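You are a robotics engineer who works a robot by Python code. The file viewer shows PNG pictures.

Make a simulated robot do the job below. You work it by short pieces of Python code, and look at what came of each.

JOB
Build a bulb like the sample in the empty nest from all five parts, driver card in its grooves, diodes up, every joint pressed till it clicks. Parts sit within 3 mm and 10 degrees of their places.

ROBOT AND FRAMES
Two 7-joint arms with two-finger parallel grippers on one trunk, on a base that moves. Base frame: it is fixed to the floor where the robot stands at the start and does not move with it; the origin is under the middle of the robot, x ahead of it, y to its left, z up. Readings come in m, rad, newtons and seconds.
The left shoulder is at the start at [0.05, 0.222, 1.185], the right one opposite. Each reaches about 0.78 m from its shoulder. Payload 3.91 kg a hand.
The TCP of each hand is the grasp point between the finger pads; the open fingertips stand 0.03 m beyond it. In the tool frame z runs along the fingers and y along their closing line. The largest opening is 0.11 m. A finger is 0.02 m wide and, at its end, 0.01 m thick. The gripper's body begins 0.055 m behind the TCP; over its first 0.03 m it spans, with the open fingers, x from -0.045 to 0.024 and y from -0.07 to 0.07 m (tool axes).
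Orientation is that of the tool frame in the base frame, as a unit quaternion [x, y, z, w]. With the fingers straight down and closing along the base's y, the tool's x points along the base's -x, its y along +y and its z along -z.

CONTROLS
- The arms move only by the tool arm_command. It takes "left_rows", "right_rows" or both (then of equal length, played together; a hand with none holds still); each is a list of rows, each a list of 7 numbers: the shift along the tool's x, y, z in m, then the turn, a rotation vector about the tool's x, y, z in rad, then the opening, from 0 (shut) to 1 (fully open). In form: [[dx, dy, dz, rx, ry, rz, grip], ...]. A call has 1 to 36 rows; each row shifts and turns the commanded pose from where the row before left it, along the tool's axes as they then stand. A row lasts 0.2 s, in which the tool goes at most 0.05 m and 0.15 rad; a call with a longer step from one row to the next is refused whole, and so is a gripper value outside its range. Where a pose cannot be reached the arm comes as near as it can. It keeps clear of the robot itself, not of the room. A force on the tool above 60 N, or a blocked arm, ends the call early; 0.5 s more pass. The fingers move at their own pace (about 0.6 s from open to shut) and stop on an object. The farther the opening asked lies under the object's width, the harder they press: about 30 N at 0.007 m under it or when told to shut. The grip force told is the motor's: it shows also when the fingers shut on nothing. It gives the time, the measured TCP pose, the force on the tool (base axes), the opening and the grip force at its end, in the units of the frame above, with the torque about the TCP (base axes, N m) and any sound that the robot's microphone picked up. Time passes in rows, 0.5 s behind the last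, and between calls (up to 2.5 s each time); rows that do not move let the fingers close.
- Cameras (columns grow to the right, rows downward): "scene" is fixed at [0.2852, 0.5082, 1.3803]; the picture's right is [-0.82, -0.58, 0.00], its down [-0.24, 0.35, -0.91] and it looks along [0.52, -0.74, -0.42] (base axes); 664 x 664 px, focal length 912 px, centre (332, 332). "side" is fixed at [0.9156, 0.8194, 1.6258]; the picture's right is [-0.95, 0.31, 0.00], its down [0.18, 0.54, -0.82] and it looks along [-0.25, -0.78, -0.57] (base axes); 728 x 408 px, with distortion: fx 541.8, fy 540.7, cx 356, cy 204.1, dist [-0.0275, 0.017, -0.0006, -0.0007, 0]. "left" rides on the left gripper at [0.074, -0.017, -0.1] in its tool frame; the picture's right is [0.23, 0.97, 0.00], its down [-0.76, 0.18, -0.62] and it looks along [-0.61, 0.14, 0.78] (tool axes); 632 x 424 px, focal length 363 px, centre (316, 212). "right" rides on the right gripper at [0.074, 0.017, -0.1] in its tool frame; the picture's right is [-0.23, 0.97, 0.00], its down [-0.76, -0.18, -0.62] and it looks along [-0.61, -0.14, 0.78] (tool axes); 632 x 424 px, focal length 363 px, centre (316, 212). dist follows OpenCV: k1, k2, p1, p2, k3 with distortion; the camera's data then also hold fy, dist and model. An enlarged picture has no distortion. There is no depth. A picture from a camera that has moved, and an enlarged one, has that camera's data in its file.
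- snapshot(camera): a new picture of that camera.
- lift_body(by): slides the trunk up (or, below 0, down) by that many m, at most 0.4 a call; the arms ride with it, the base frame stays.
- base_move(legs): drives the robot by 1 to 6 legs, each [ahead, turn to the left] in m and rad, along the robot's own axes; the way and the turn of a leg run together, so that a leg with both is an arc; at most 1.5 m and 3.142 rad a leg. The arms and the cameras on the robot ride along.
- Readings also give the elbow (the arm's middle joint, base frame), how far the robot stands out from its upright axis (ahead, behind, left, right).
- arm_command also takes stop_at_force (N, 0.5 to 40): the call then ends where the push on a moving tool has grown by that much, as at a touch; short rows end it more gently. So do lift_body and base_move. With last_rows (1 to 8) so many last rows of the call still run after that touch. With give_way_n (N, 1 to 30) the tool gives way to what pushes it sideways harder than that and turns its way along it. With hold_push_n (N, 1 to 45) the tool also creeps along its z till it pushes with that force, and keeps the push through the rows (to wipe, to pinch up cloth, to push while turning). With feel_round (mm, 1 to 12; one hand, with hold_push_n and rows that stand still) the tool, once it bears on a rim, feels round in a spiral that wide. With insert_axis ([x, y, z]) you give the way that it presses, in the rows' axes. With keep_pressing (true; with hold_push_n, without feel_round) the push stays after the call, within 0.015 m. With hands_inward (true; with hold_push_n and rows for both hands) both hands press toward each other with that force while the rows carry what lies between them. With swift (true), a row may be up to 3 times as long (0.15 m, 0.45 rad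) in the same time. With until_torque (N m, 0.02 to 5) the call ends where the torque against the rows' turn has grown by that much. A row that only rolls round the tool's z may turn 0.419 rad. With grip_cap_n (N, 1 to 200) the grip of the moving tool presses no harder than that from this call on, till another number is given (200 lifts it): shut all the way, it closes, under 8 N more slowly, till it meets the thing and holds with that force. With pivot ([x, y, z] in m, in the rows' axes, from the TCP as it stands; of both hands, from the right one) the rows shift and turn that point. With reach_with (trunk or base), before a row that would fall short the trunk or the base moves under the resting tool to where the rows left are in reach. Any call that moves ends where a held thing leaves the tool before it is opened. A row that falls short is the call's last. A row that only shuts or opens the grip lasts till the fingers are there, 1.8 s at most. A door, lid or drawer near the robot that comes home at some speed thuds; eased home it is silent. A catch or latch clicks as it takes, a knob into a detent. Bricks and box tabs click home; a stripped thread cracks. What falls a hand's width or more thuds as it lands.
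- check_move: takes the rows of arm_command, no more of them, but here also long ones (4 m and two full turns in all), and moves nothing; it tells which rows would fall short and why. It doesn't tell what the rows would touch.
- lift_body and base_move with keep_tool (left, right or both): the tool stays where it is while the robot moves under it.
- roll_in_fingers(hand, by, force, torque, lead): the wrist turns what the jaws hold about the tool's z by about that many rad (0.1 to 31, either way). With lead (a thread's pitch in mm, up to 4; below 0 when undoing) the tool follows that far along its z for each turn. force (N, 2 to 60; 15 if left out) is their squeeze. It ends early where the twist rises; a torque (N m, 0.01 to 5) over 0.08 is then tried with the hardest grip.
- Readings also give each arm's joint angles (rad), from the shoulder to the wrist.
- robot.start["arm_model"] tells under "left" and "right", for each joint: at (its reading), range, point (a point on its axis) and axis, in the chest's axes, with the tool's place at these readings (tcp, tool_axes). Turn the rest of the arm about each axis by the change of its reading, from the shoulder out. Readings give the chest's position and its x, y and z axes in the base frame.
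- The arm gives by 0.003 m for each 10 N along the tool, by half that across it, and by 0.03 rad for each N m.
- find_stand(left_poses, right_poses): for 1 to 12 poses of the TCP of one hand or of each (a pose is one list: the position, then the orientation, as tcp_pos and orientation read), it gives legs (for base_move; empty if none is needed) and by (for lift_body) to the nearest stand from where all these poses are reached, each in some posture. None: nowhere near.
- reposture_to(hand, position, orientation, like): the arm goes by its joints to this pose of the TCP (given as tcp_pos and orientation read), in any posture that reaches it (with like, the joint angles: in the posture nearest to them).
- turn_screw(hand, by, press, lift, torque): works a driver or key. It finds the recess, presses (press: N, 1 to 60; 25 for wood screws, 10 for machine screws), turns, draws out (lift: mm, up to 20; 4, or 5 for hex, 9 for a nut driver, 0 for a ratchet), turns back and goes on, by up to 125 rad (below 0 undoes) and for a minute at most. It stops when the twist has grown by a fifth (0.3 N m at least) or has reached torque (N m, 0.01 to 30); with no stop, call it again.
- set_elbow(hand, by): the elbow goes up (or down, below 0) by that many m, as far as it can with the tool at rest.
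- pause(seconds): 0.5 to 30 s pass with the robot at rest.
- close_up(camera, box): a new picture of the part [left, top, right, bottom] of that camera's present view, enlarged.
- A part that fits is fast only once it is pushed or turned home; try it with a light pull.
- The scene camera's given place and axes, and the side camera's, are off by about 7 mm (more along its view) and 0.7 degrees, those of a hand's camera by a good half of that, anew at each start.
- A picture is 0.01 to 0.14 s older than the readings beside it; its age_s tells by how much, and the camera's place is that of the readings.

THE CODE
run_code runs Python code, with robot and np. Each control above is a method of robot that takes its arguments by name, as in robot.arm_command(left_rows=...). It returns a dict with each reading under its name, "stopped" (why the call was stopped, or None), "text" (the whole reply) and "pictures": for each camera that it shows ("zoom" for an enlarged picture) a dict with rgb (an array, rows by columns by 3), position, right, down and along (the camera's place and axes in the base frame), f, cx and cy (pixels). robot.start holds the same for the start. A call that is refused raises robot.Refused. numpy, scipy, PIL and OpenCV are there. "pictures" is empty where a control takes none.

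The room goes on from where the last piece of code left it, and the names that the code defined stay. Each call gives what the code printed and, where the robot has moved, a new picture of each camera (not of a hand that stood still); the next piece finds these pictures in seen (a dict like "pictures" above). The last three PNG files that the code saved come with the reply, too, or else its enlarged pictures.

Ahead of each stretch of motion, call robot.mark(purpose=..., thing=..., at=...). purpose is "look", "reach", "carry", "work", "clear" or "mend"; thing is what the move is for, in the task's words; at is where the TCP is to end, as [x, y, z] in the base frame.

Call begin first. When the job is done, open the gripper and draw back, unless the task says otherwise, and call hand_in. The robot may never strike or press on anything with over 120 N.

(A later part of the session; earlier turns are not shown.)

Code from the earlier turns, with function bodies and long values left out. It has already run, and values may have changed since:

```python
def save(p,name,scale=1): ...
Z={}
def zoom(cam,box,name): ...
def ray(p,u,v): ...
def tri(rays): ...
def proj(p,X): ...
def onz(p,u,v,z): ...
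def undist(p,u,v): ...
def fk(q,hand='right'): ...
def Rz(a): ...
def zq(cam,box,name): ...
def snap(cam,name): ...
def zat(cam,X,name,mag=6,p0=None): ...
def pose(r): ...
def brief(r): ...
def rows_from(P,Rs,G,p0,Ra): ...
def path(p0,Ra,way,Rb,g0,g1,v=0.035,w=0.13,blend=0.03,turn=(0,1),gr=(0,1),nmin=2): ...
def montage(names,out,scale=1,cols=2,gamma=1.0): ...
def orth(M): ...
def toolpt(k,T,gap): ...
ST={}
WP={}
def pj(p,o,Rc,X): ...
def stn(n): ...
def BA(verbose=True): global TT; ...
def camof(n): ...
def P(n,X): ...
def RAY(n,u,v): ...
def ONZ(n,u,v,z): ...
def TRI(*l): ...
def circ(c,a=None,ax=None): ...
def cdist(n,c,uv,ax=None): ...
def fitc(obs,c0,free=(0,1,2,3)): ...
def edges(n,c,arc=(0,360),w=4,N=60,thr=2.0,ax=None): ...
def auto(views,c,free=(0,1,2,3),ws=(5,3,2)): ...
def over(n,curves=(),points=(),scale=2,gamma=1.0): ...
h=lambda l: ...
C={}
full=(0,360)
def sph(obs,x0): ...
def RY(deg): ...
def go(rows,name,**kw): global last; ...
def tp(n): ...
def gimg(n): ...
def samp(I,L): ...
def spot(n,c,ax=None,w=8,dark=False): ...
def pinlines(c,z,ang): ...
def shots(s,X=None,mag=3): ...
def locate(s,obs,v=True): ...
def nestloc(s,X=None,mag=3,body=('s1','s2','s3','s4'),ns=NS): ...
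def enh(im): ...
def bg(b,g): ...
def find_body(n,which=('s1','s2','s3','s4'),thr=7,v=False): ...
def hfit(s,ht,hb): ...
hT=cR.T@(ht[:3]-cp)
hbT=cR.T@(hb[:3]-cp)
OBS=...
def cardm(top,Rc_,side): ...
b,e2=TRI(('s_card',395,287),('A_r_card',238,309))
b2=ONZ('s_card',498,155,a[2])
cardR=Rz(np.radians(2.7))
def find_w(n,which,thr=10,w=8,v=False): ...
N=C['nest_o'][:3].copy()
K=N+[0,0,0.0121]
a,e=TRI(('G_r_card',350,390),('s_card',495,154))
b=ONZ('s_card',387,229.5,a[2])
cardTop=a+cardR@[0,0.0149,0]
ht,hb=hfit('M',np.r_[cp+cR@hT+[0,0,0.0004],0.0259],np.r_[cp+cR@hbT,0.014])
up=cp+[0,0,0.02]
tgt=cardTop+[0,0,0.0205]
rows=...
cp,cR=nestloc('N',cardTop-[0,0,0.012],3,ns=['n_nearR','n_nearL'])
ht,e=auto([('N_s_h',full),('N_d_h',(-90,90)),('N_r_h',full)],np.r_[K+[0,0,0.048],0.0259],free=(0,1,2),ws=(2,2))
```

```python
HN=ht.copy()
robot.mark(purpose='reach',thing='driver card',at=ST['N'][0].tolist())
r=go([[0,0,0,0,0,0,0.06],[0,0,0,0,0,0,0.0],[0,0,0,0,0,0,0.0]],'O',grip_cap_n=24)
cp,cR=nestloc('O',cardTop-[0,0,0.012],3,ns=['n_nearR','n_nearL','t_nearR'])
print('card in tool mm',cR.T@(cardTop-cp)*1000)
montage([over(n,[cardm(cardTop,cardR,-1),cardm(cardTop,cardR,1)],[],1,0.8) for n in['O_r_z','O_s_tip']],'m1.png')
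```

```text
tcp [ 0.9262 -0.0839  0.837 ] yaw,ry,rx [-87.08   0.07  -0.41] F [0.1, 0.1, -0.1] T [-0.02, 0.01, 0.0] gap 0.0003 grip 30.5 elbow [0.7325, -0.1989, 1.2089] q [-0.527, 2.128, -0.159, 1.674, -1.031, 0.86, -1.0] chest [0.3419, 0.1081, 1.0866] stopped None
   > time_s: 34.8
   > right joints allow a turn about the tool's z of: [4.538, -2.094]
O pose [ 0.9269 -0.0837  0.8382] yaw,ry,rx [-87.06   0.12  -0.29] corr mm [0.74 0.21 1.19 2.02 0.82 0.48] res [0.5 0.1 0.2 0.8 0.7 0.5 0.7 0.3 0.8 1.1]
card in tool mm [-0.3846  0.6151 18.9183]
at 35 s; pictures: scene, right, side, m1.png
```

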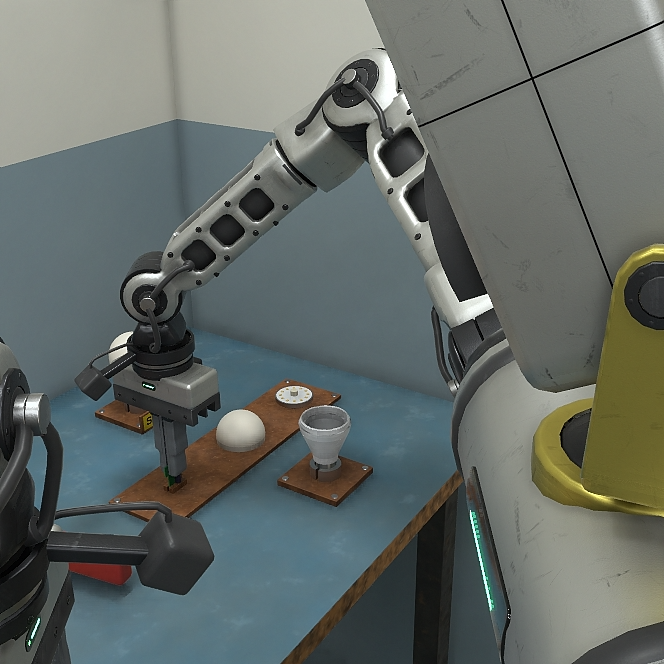

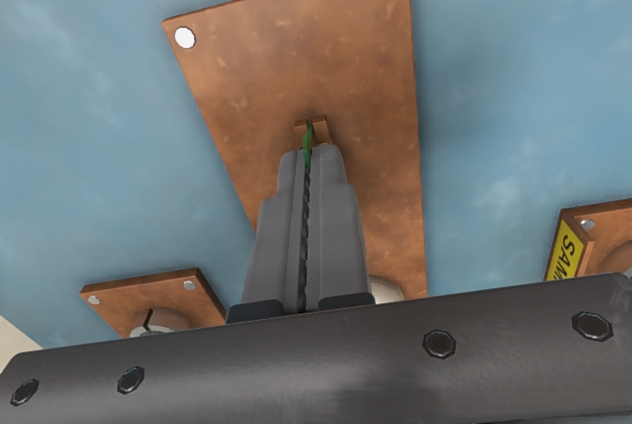

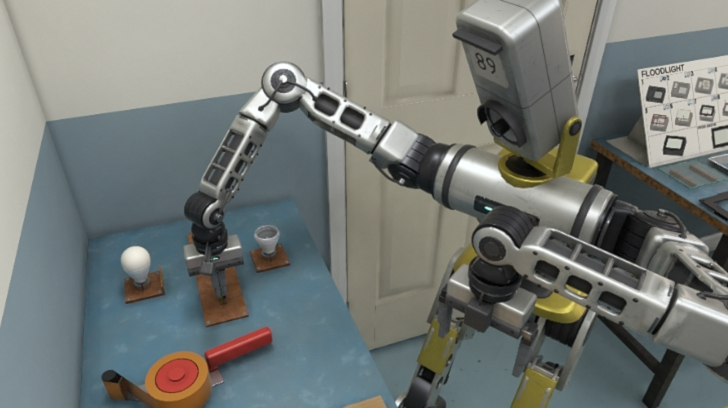

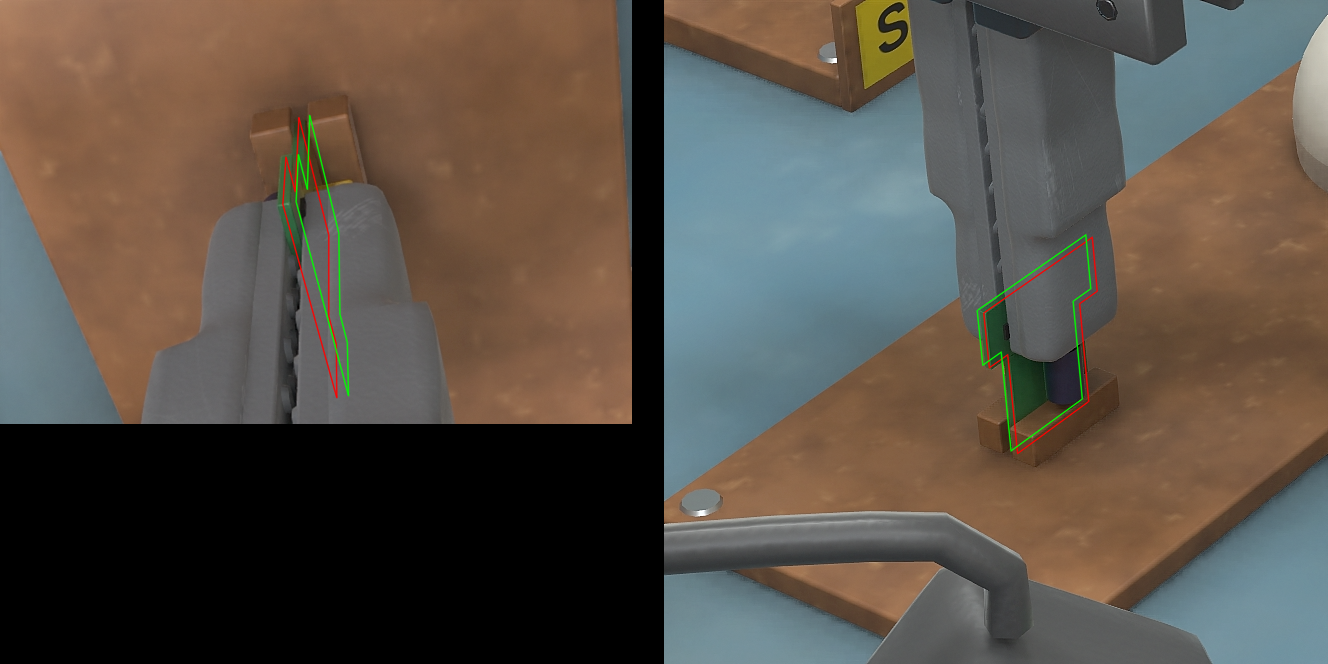

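```python
cp,cR=ST['O'];cT=cR.T@(cardTop-cp);cT[1]=0
Rb=RY(-87.3)
tgt=HN[:3]+[0,0,0.034+0.005]-Rb@cT
rows=path(cp,cR,[cp+[0,0,0.075],tgt+[0,0,0.022],tgt],Rb,0,0,v=0.027,blend=0.04,turn=(0.2,0.85))
robot.mark(purpose='carry',thing='driver card',at=(tgt-[0,0,0.05]).tolist())
r=go(rows,'P');print('aim',tgt)
cp,cR=nestloc('P',HN[:3]+[0,0,0.005],2.5,ns=['n_nearR','n_nearL','n_farL','n_farR'])
CT=np.array([[0,1,0],[1,0,0],[0,0,-1.]])
def grooves(top,ang,tilt=np.eye(3)):
    out=[]
    for s in(1,-1):
        L=np.array([[-3.62,7.5,-25],[-3.62,12.45,-25],[3.62,12.45,-25],[3.62,7.5,-25],[2.7,7.5,-25],[1.18,7.5,-27.4],[1.18,10.5,-27.3],[-1.18,10.5,-27.3],[-1.18,7.5,-27.4],[-2.7,7.5,-25],[-3.62,7.5,-25]])*[1,s,1]/1000
        out.append(np.array(top[:3])+L@(tilt@Rz(np.radians(ang))).T)
    return out
HN,e=auto([('P_s_tip',full),('P_r_z',(-120,120))],HN,free=(0,1,2),ws=(2,2));print('housing top',(HN[:3]-K)*1000,e)
zat('right',HN[:3]-[0,0,0.012],'P_r_gr',6)
ct=cp+cR@cT;print('card bottom',(cp+cR@(cT+[0,0,0.034])-HN[:3])*1000)
cm=[cardm(ct,cR@CT,-1),cardm(ct,cR@CT,1)]
montage([over(n,cm+[HN],[],1,0.8) for n in['P_r_z','P_s_tip']],'m1.png')
montage([over('P_r_gr',cm+grooves(HN,2.7),[],2)],'m2.png',cols=1)
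```

```text
tcp [ 0.8021 -0.1967  0.9185] yaw,ry,rx [-87.08   0.17   0.16] F [-0.8, 0.3, -0.4] T [0.01, -0.01, -0.01] gap 0.0003 grip 30.3 elbow [0.5747, -0.2667, 1.2742] q [0.429, 2.372, -1.023, 2.084, -1.025, 0.927, -1.258] chest [0.342, 0.1081, 1.0871] stopped None
   > time_s: 37.6
   > right joints allow a turn about the tool's z of: [4.538, -1.92]
aim [ 0.8023 -0.1997  0.9197]
P pose [ 0.8014 -0.1978  0.9188] yaw,ry,rx [-87.1    0.22   0.21] corr mm [-0.68 -1.09  0.29  0.94  1.   -0.36] res [0.3 0.1 0.2 0.1 0.5 0.7 0.3 0.5 0.4]
housing top [-0.3693  0.2503 48.0451] 0.23
card bottom [-1.1698  2.2485  4.176 ]
at 38 s; pictures: scene, right, side, m1.png, m2.png
```

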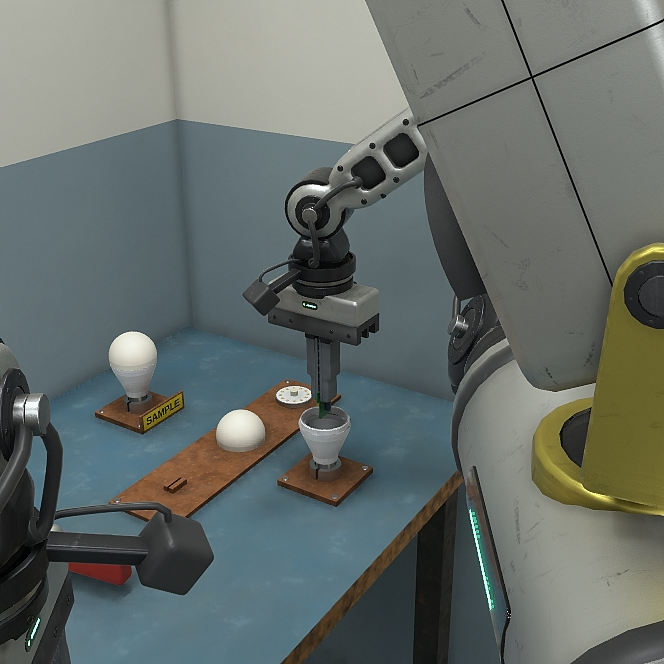

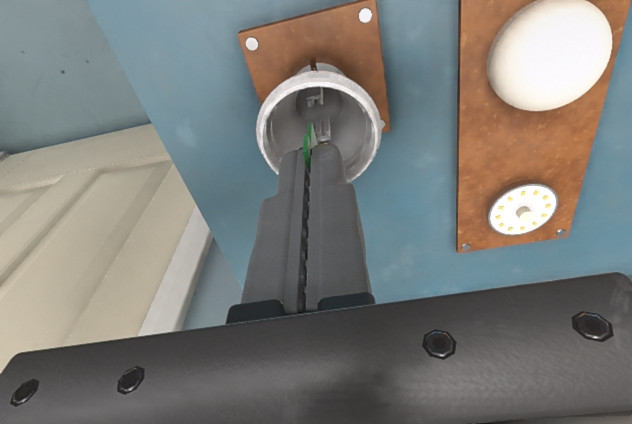

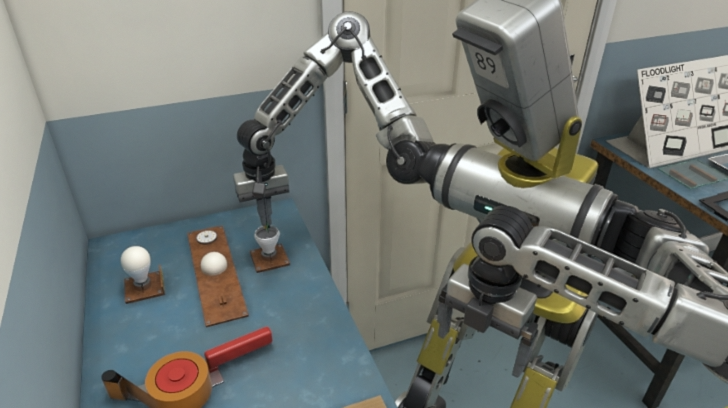

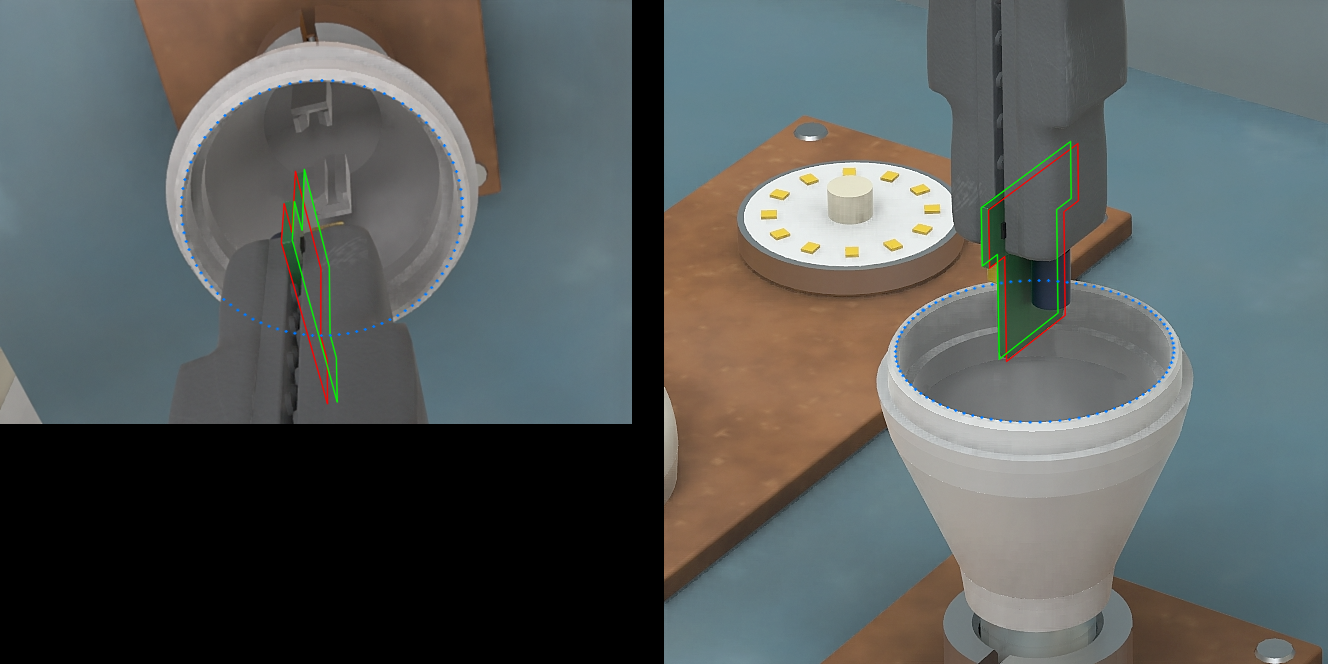

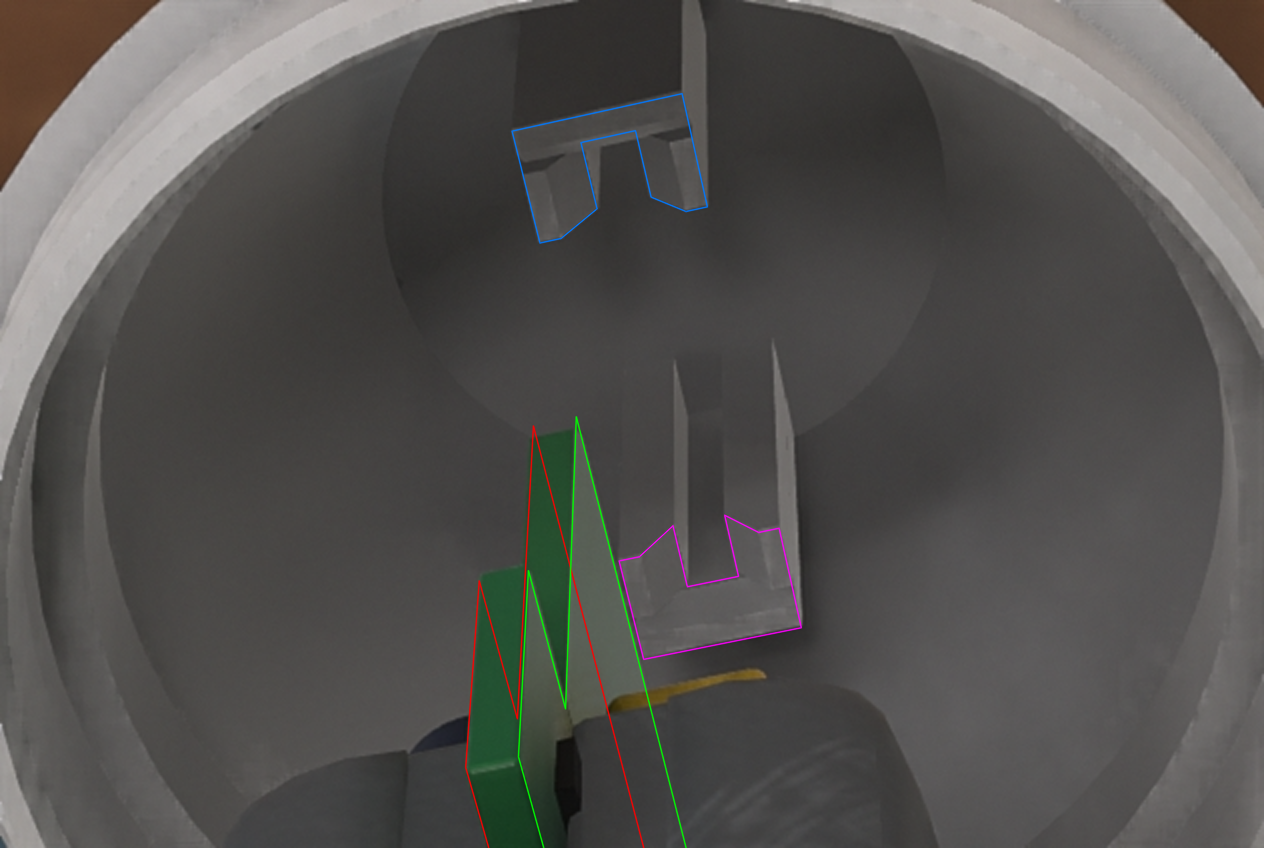

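```python
cp,cR=ST['P'];Rb=RY(-87.3);cbT=cT+[0,0,0.034]
GC=HN[:3]+[0.0001,0,-0.025]
tgt=GC+[0,0,0.0025]-Rb@cbT
rows=path(cp,cR,[tgt+[0,0,0.012],tgt],Rb,0,0,v=0.009,blend=0.005,turn=(0,0.6))
r=go(rows,'Q',stop_at_force=5);print('aim',tgt)
def cardchk(s):
    cp,cR=nestloc(s,HN[:3]+[0,0,-0.005],2.5,ns=['n_nearR','n_nearL'])
    zat('right',HN[:3]-[0,0,0.018],s+'_r_gr',5)
    ct=cp+cR@cT;print('card bottom vs groove mouth',(cp+cR@cbT-GC)*1000)
    cm=[cardm(ct,cR@CT,-1),cardm(ct,cR@CT,1)]
    montage([over(s+'_r_gr',cm+grooves(HN,2.7),[],2)],'m2.png',cols=1)
    return cp,cR
cp,cR=cardchk('Q')
```

```text
tcp [ 0.8027 -0.2002  0.8925] yaw,ry,rx [-87.57  -0.09  -0.4 ] F [-0.7, 0.4, -0.1] T [0.0, 0.0, 0.04] gap 0.0003 grip 29.9 elbow [0.5865, -0.269, 1.2679] q [0.393, 2.327, -1.061, 2.082, -1.084, 0.85, -1.218] chest [0.3419, 0.1081, 1.0871] stopped None
   > time_s: 39.2
   > right joints allow a turn about the tool's z of: [4.712, -1.92]
aim [ 0.8025 -0.1998  0.8921]
Q pose [ 0.8024 -0.2013  0.8942] yaw,ry,rx [-87.62  -0.1   -0.28] corr mm [-0.25 -1.07  1.66  2.1  -0.24 -0.81] res [0.1 0.2 0.1 0.6 0.3 0.1 0.4 0.2]
card bottom vs groove mouth [ 0.0583 -1.6815  4.5585]
at 39 s; pictures: scene, right, side, m2.png
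```

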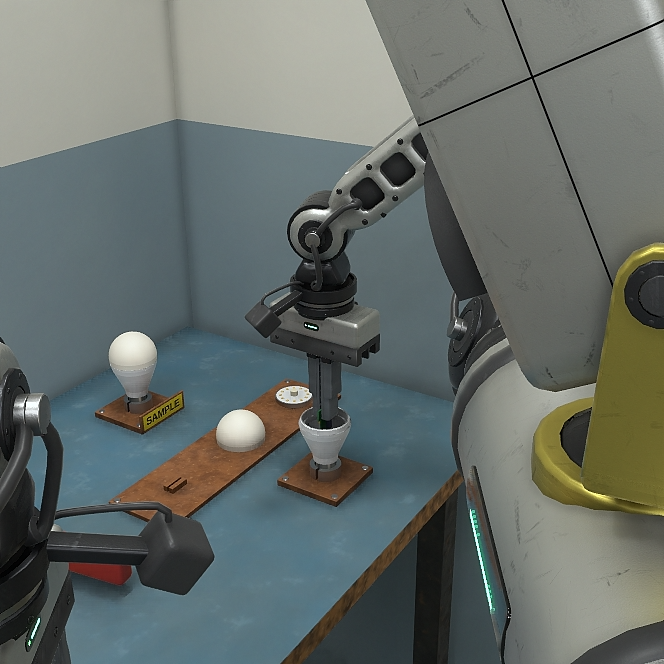

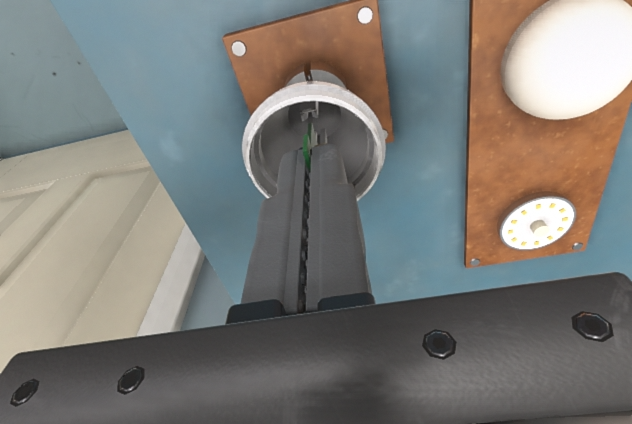

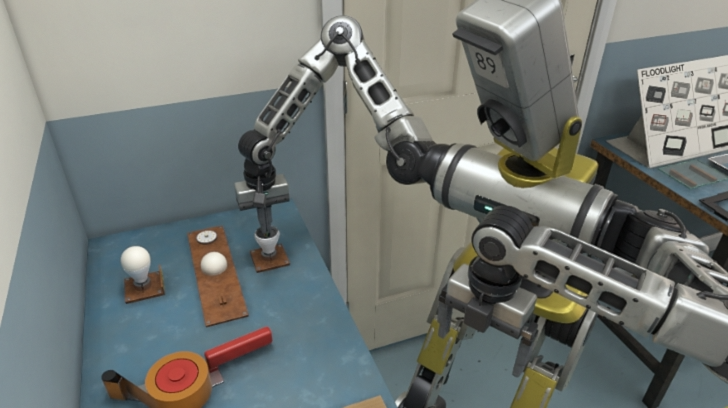

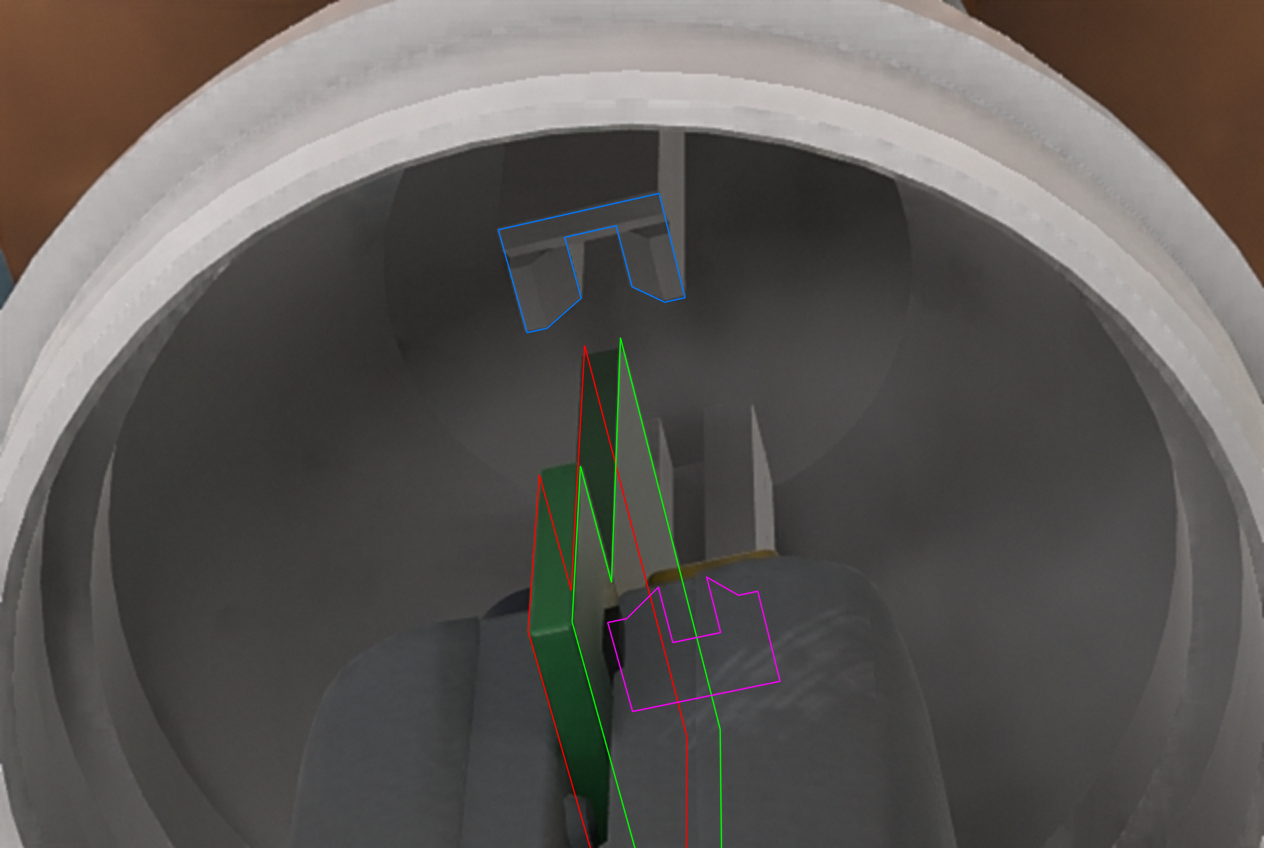

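```python
cp,cR=ST['Q']
Pp=[cp+[0,0.0011,-0.002]]+[cp+[0,0.0011,-z] for z in(0.004,0.006,0.008,0.0105,0.013,0.016,0.0185,0.0205,0.022)]
r=go(rows_from(Pp,[cR]*len(Pp),[0]*len(Pp),cp,cR),'R',stop_at_force=5)
cp,cR=cardchk('R')
```

```text
tcp [ 0.8017 -0.2012  0.8717] yaw,ry,rx [-87.57  -0.09  -0.4 ] F [-0.6, 0.7, 0.6] T [0.01, 0.02, -0.01] gap 0.0003 grip 30.3 elbow [0.6036, -0.2735, 1.2606] q [0.356, 2.279, -1.08, 2.08, -1.134, 0.792, -1.18] chest [0.3419, 0.1081, 1.0871] stopped None
   > time_s: 41.7
   > right joints allow a turn about the tool's z of: [4.887, -1.92]
R pose [ 0.8026 -0.2001  0.8721] yaw,ry,rx [-87.59  -0.1   -0.25] corr mm [ 0.92  1.09  0.41  2.67 -0.18 -0.35] res [0.2 0.4 0.2 0.3 0.6 0.4 0.7 0.4 0.2]
card bottom vs groove mouth [  0.226   -0.4987 -17.4939]
at 42 s; pictures: scene, right, side, m2.png
```

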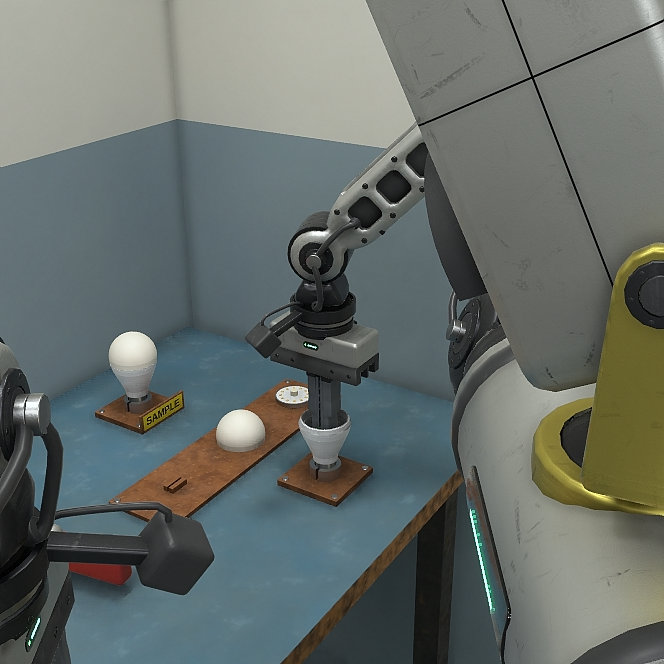

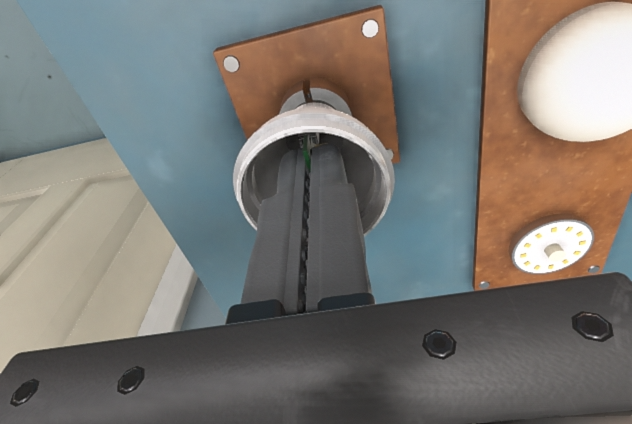

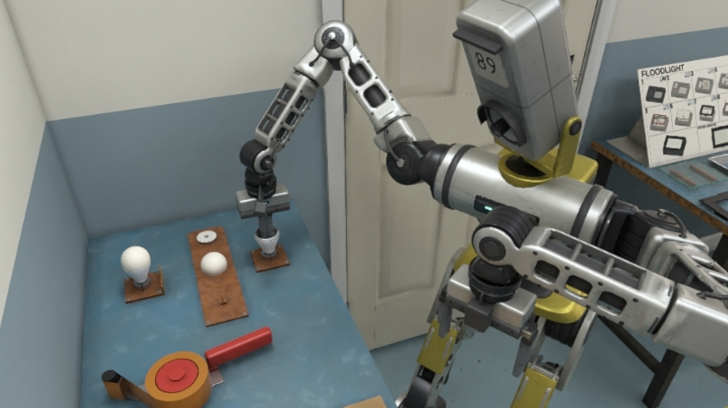

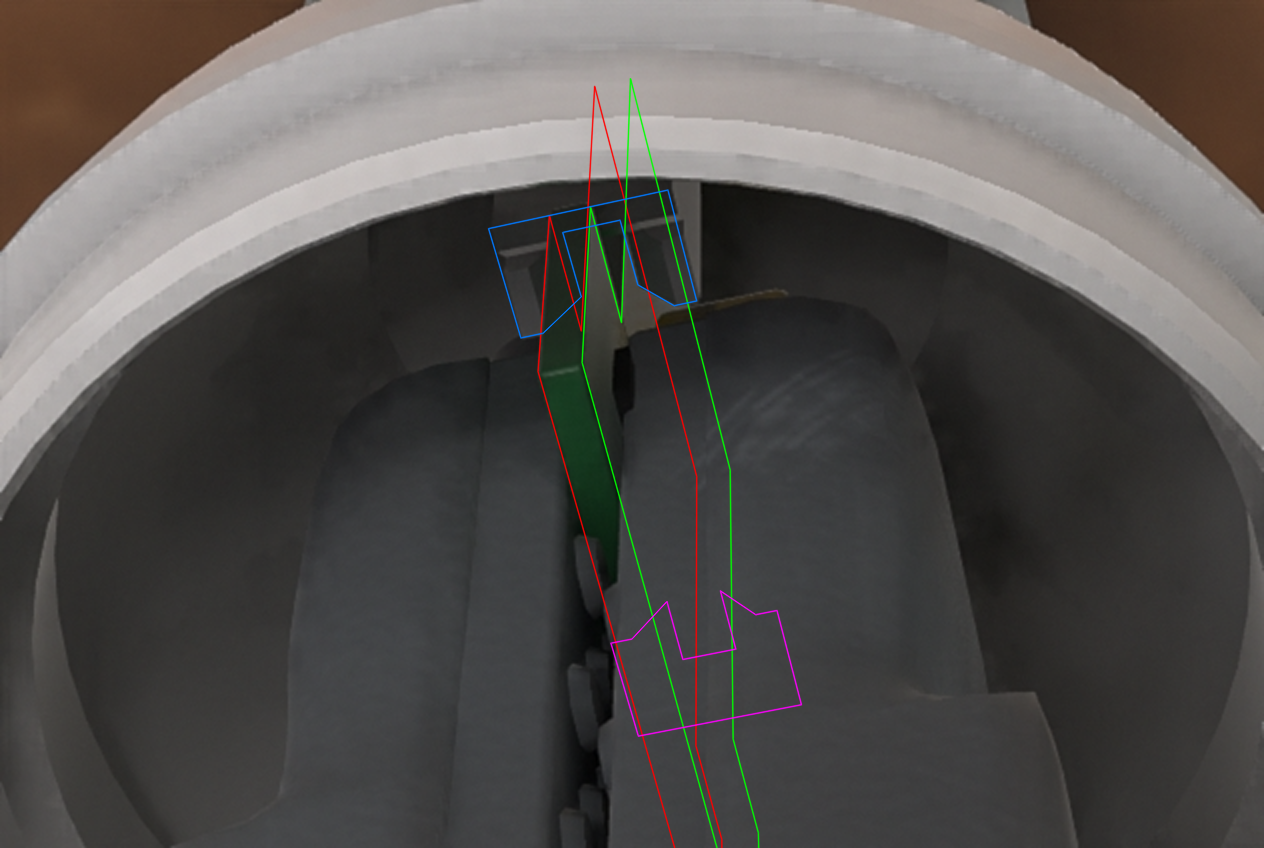

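```python
robot.mark(purpose='work',thing='press the driver card home in its grooves',at=(ST['R'][0]-[0,0,0.0025]).tolist())
r=go([[0,0,0.0015,0,0,0,0]]*6,'S1',stop_at_force=18)
cp,cR=cardchk('S1')
```

```text
tcp [ 0.8034 -0.2005  0.8673] yaw,ry,rx [-87.73  -0.25  -0.4 ] F [-0.2, 1.4, 14.0] T [0.06, 0.07, -0.01] gap 0.0003 grip 29.5 elbow [0.6061, -0.2733, 1.2562] q [0.347, 2.269, -1.084, 2.077, -1.145, 0.78, -1.173] chest [0.3405, 0.1085, 1.0857] stopped None
   > time_s: 43.1
   > right joints allow a turn about the tool's z of: [5.061, -1.92]
S1 pose [ 0.8033 -0.2002  0.8686] yaw,ry,rx [-87.68  -0.33  -0.31] corr mm [-0.11  0.3   1.29  1.57 -1.46  0.97] res [0.6 0.  0.4 0.1 0.5 0.5 0.3 0.1 0.3]
card bottom vs groove mouth [  1.1138  -0.6396 -21.0191]
at 43 s; pictures: scene, right, side, m2.png
```

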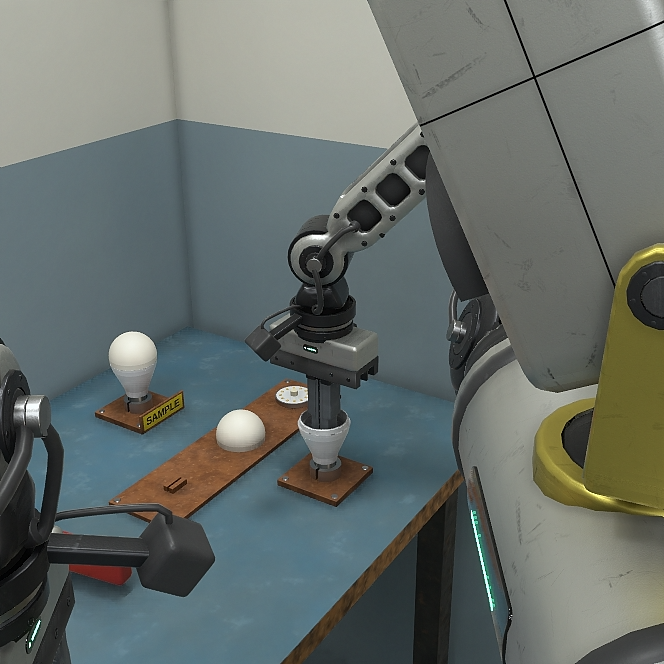

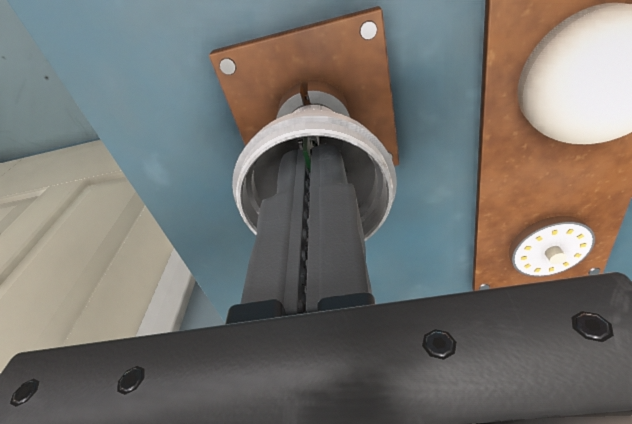

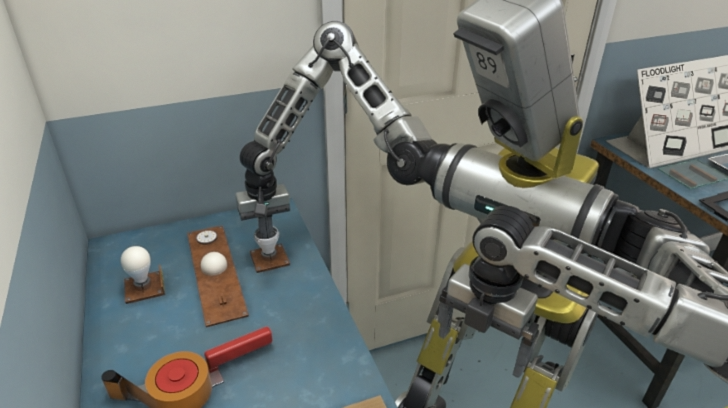

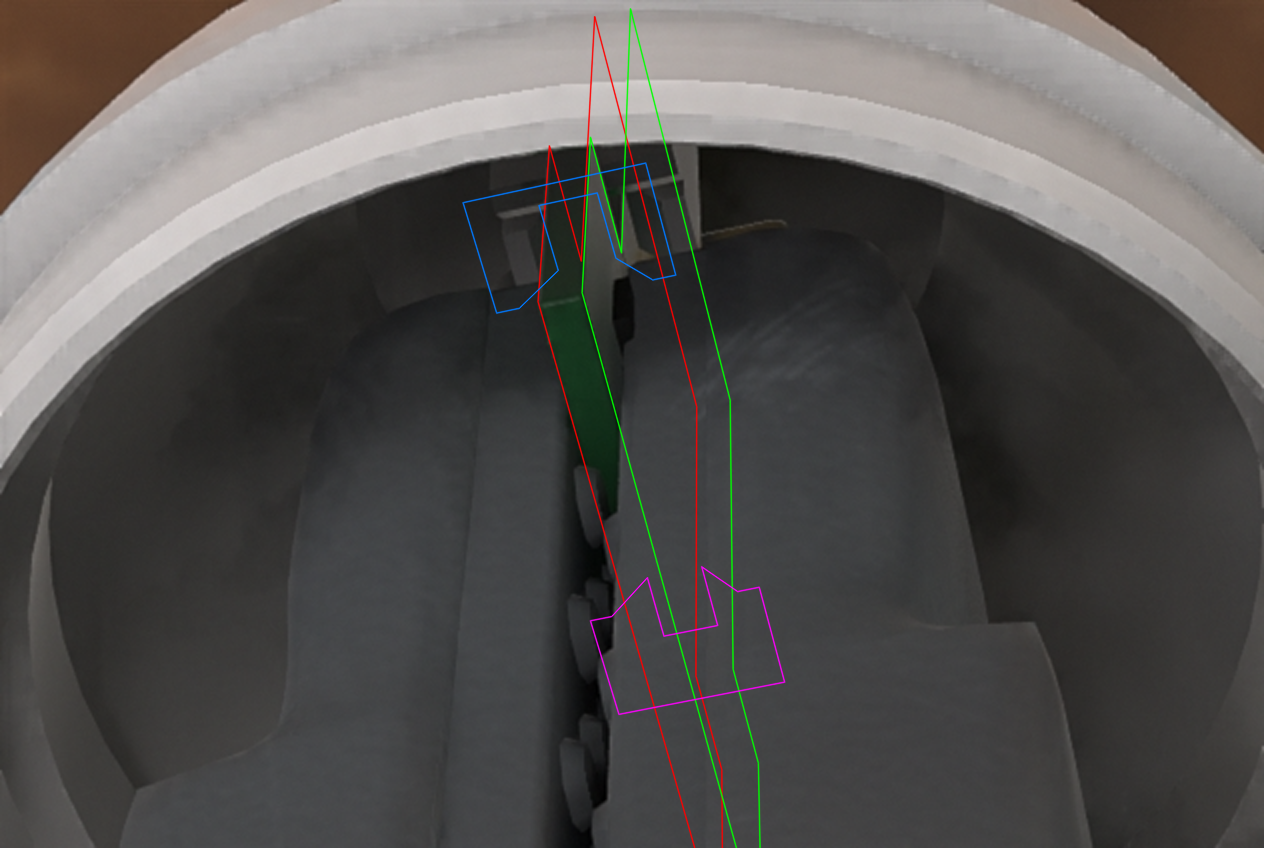

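```python
r=go([[0.0001,-0.0004,0.0013,0,0,0,0]]*3,'S2',stop_at_force=14)
cp,cR=cardchk('S2')
```

```text
tcp [ 0.8032 -0.2005  0.8671] yaw,ry,rx [-87.57  -0.58  -0.39] F [-0.1, -1.2, 23.0] T [-0.03, 0.02, -0.03] gap 0.0003 grip 30.2 elbow [0.6061, -0.2733, 1.2562] q [0.347, 2.269, -1.086, 2.077, -1.15, 0.773, -1.169] chest [0.3408, 0.109, 1.085] stopped None
   > time_s: 44.0
   > right joints allow a turn about the tool's z of: [5.061, -1.92]
S2 pose [ 0.8033 -0.2003  0.8685] yaw,ry,rx [-87.66  -0.57  -0.34] corr mm [ 0.08  0.23  1.41  0.9   0.07 -1.54] res [0.6 0.1 0.  0.3 0.7 0.4 0.8 0.4 0.2]
card bottom vs groove mouth [  1.3214  -0.7383 -21.0955]
at 44 s; pictures: scene, side, m2.png
```

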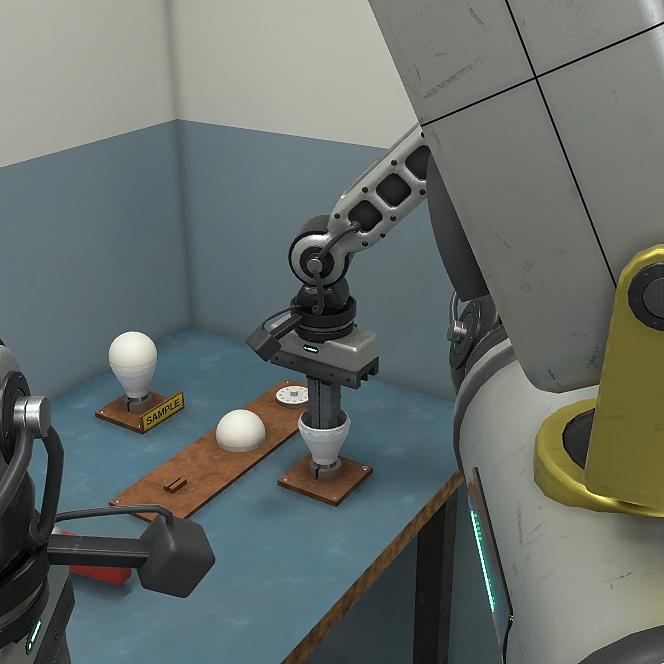

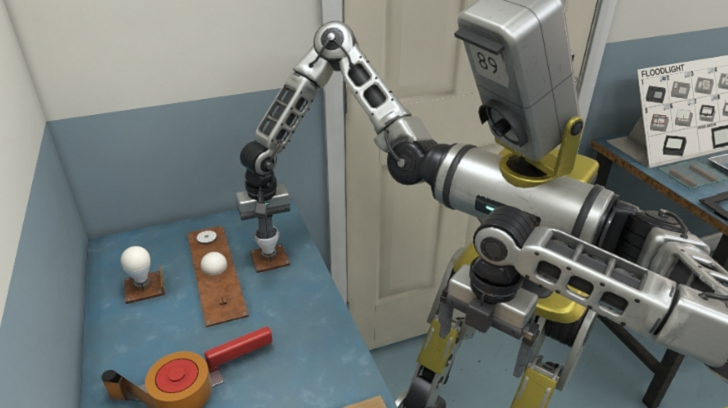

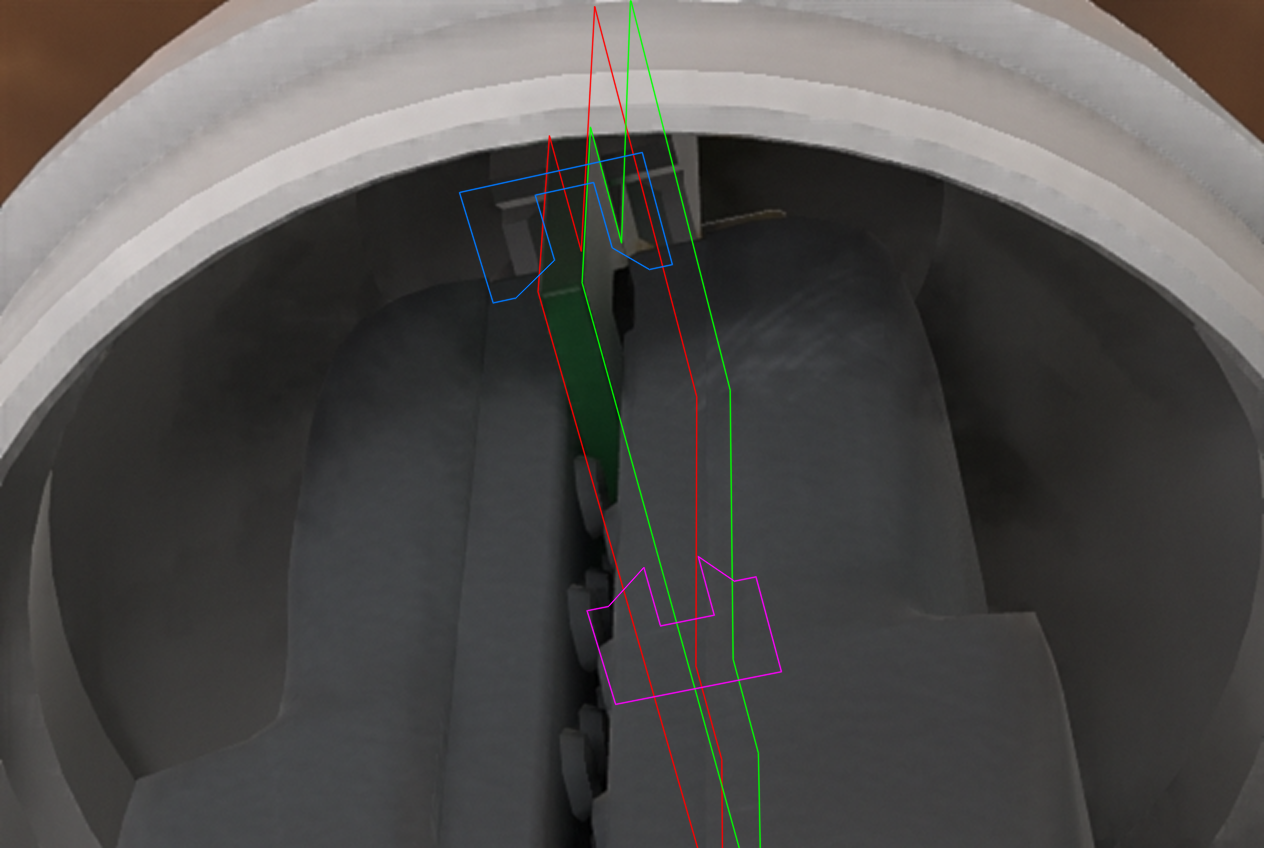

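```python
robot.mark(purpose='clear',thing='driver card',at=[0.8025,-0.2,0.908])
r=go([[0,0.0003,-0.0035,0,0,0,0],[0,0.0003,-0.0035,0,0,0,0],[0,0.0003,-0.002,0,0,0,0],[0,0,0,0,0,0,0.07]],'T0')
assert 0.005<r['right_finger_gap']<0.011
r=go([[0,0,-0.004,0,0,0,0.07],[0,0,-0.009,0,0,0,0.07],[0,0,-0.012,0,0,0,0.1],[0,0,-0.009,0,0,0,0.18],[0,0,-0.005,0,0,0,0.22]],'T')
cp,cR=nestloc('T',HN[:3]+[0,0,-0.005],2.5,ns=['n_nearR','n_nearL','t_farL','t_farR'])
zat('right',HN[:3]-[0,0,0.018],'T_r_gr',5)
def rimfit(s,c):
    best=None
    for dx in(-0.001,0,0.001):
        for dy in(-0.001,0,0.001):
            views=[(s+'_s_tip',(-80,80)),(s+'_r_z',(-100,100))]
            try: cc,e=auto(views,c+[dx,dy,0,0],free=(0,1),ws=(3,2))
            except Exception: continue
            sc=0
            for n,arc in views:
                o,_=camof(n);a=np.arctan2(o[1]-cc[1],o[0]-cc[0])+np.radians(np.linspace(*arc,60))
                sc+=(samp(gimg(n),P(n,circ(cc+[0,0,0,0.0004],a)))-samp(gimg(n),P(n,circ(cc-[0,0,0,0.0004],a)))).mean()
            if best is None or sc>best[0]: best=(sc,cc,e)
    print('housing top',(best[1][:3]-K)*1000,best[2],round(best[0],1));return best[1]
HN=rimfit('T',HN)
ct=HN[:3]-[0,0,0.011]
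montage([over('T_r_gr',[cardm(ct,cardR,-1),cardm(ct,cardR,1),HN],[],1,0.7),over('T_r_gr',[],[],1,0.7),over('T_s_tip',[cardm(ct,cardR,-1),HN],[],1,0.8),over('T_s_tip',[],[],1,0.8)],'m1.png')
```

```text
tcp [ 0.8027 -0.2009  0.867 ] yaw,ry,rx [-87.89  -0.24   0.09] F [0.0, -0.6, 0.8] T [0.01, 0.02, 0.01] gap 0.007 grip 0.1 elbow [0.6021, -0.2728, 1.2549] q [0.358, 2.269, -1.093, 2.077, -1.138, 0.777, -1.182] chest [0.3417, 0.1077, 1.0853] stopped None
   > time_s: 45.0
   > right joints allow a turn about the tool's z of: [5.061, -1.92]
tcp [ 0.8031 -0.2013  0.9066] yaw,ry,rx [-87.89  -0.24   0.09] F [-0.7, -0.5, 0.5] T [0.02, 0.04, -0.02] gap 0.0236 grip 0.0 elbow [0.5795, -0.2691, 1.2698] q [0.419, 2.349, -1.049, 2.08, -1.054, 0.885, -1.239] chest [0.3418, 0.1076, 1.0855] stopped None
   > time_s: 46.6
   > right joints allow a turn about the tool's z of: [4.538, -1.92]
T pose [ 0.8029 -0.2003  0.9062] yaw,ry,rx [-87.68  -0.3    0.16] corr mm [-0.23  1.   -0.36  1.35 -1.04  3.8 ] res [0.4 0.2 0.1 0.2 0.3 0.9 0.5 0.3 0.1 0.5]
housing top [ 0.2829  0.2139 48.0451] 0.21 176.4
at 47 s; pictures: scene, right, side, m1.png
```

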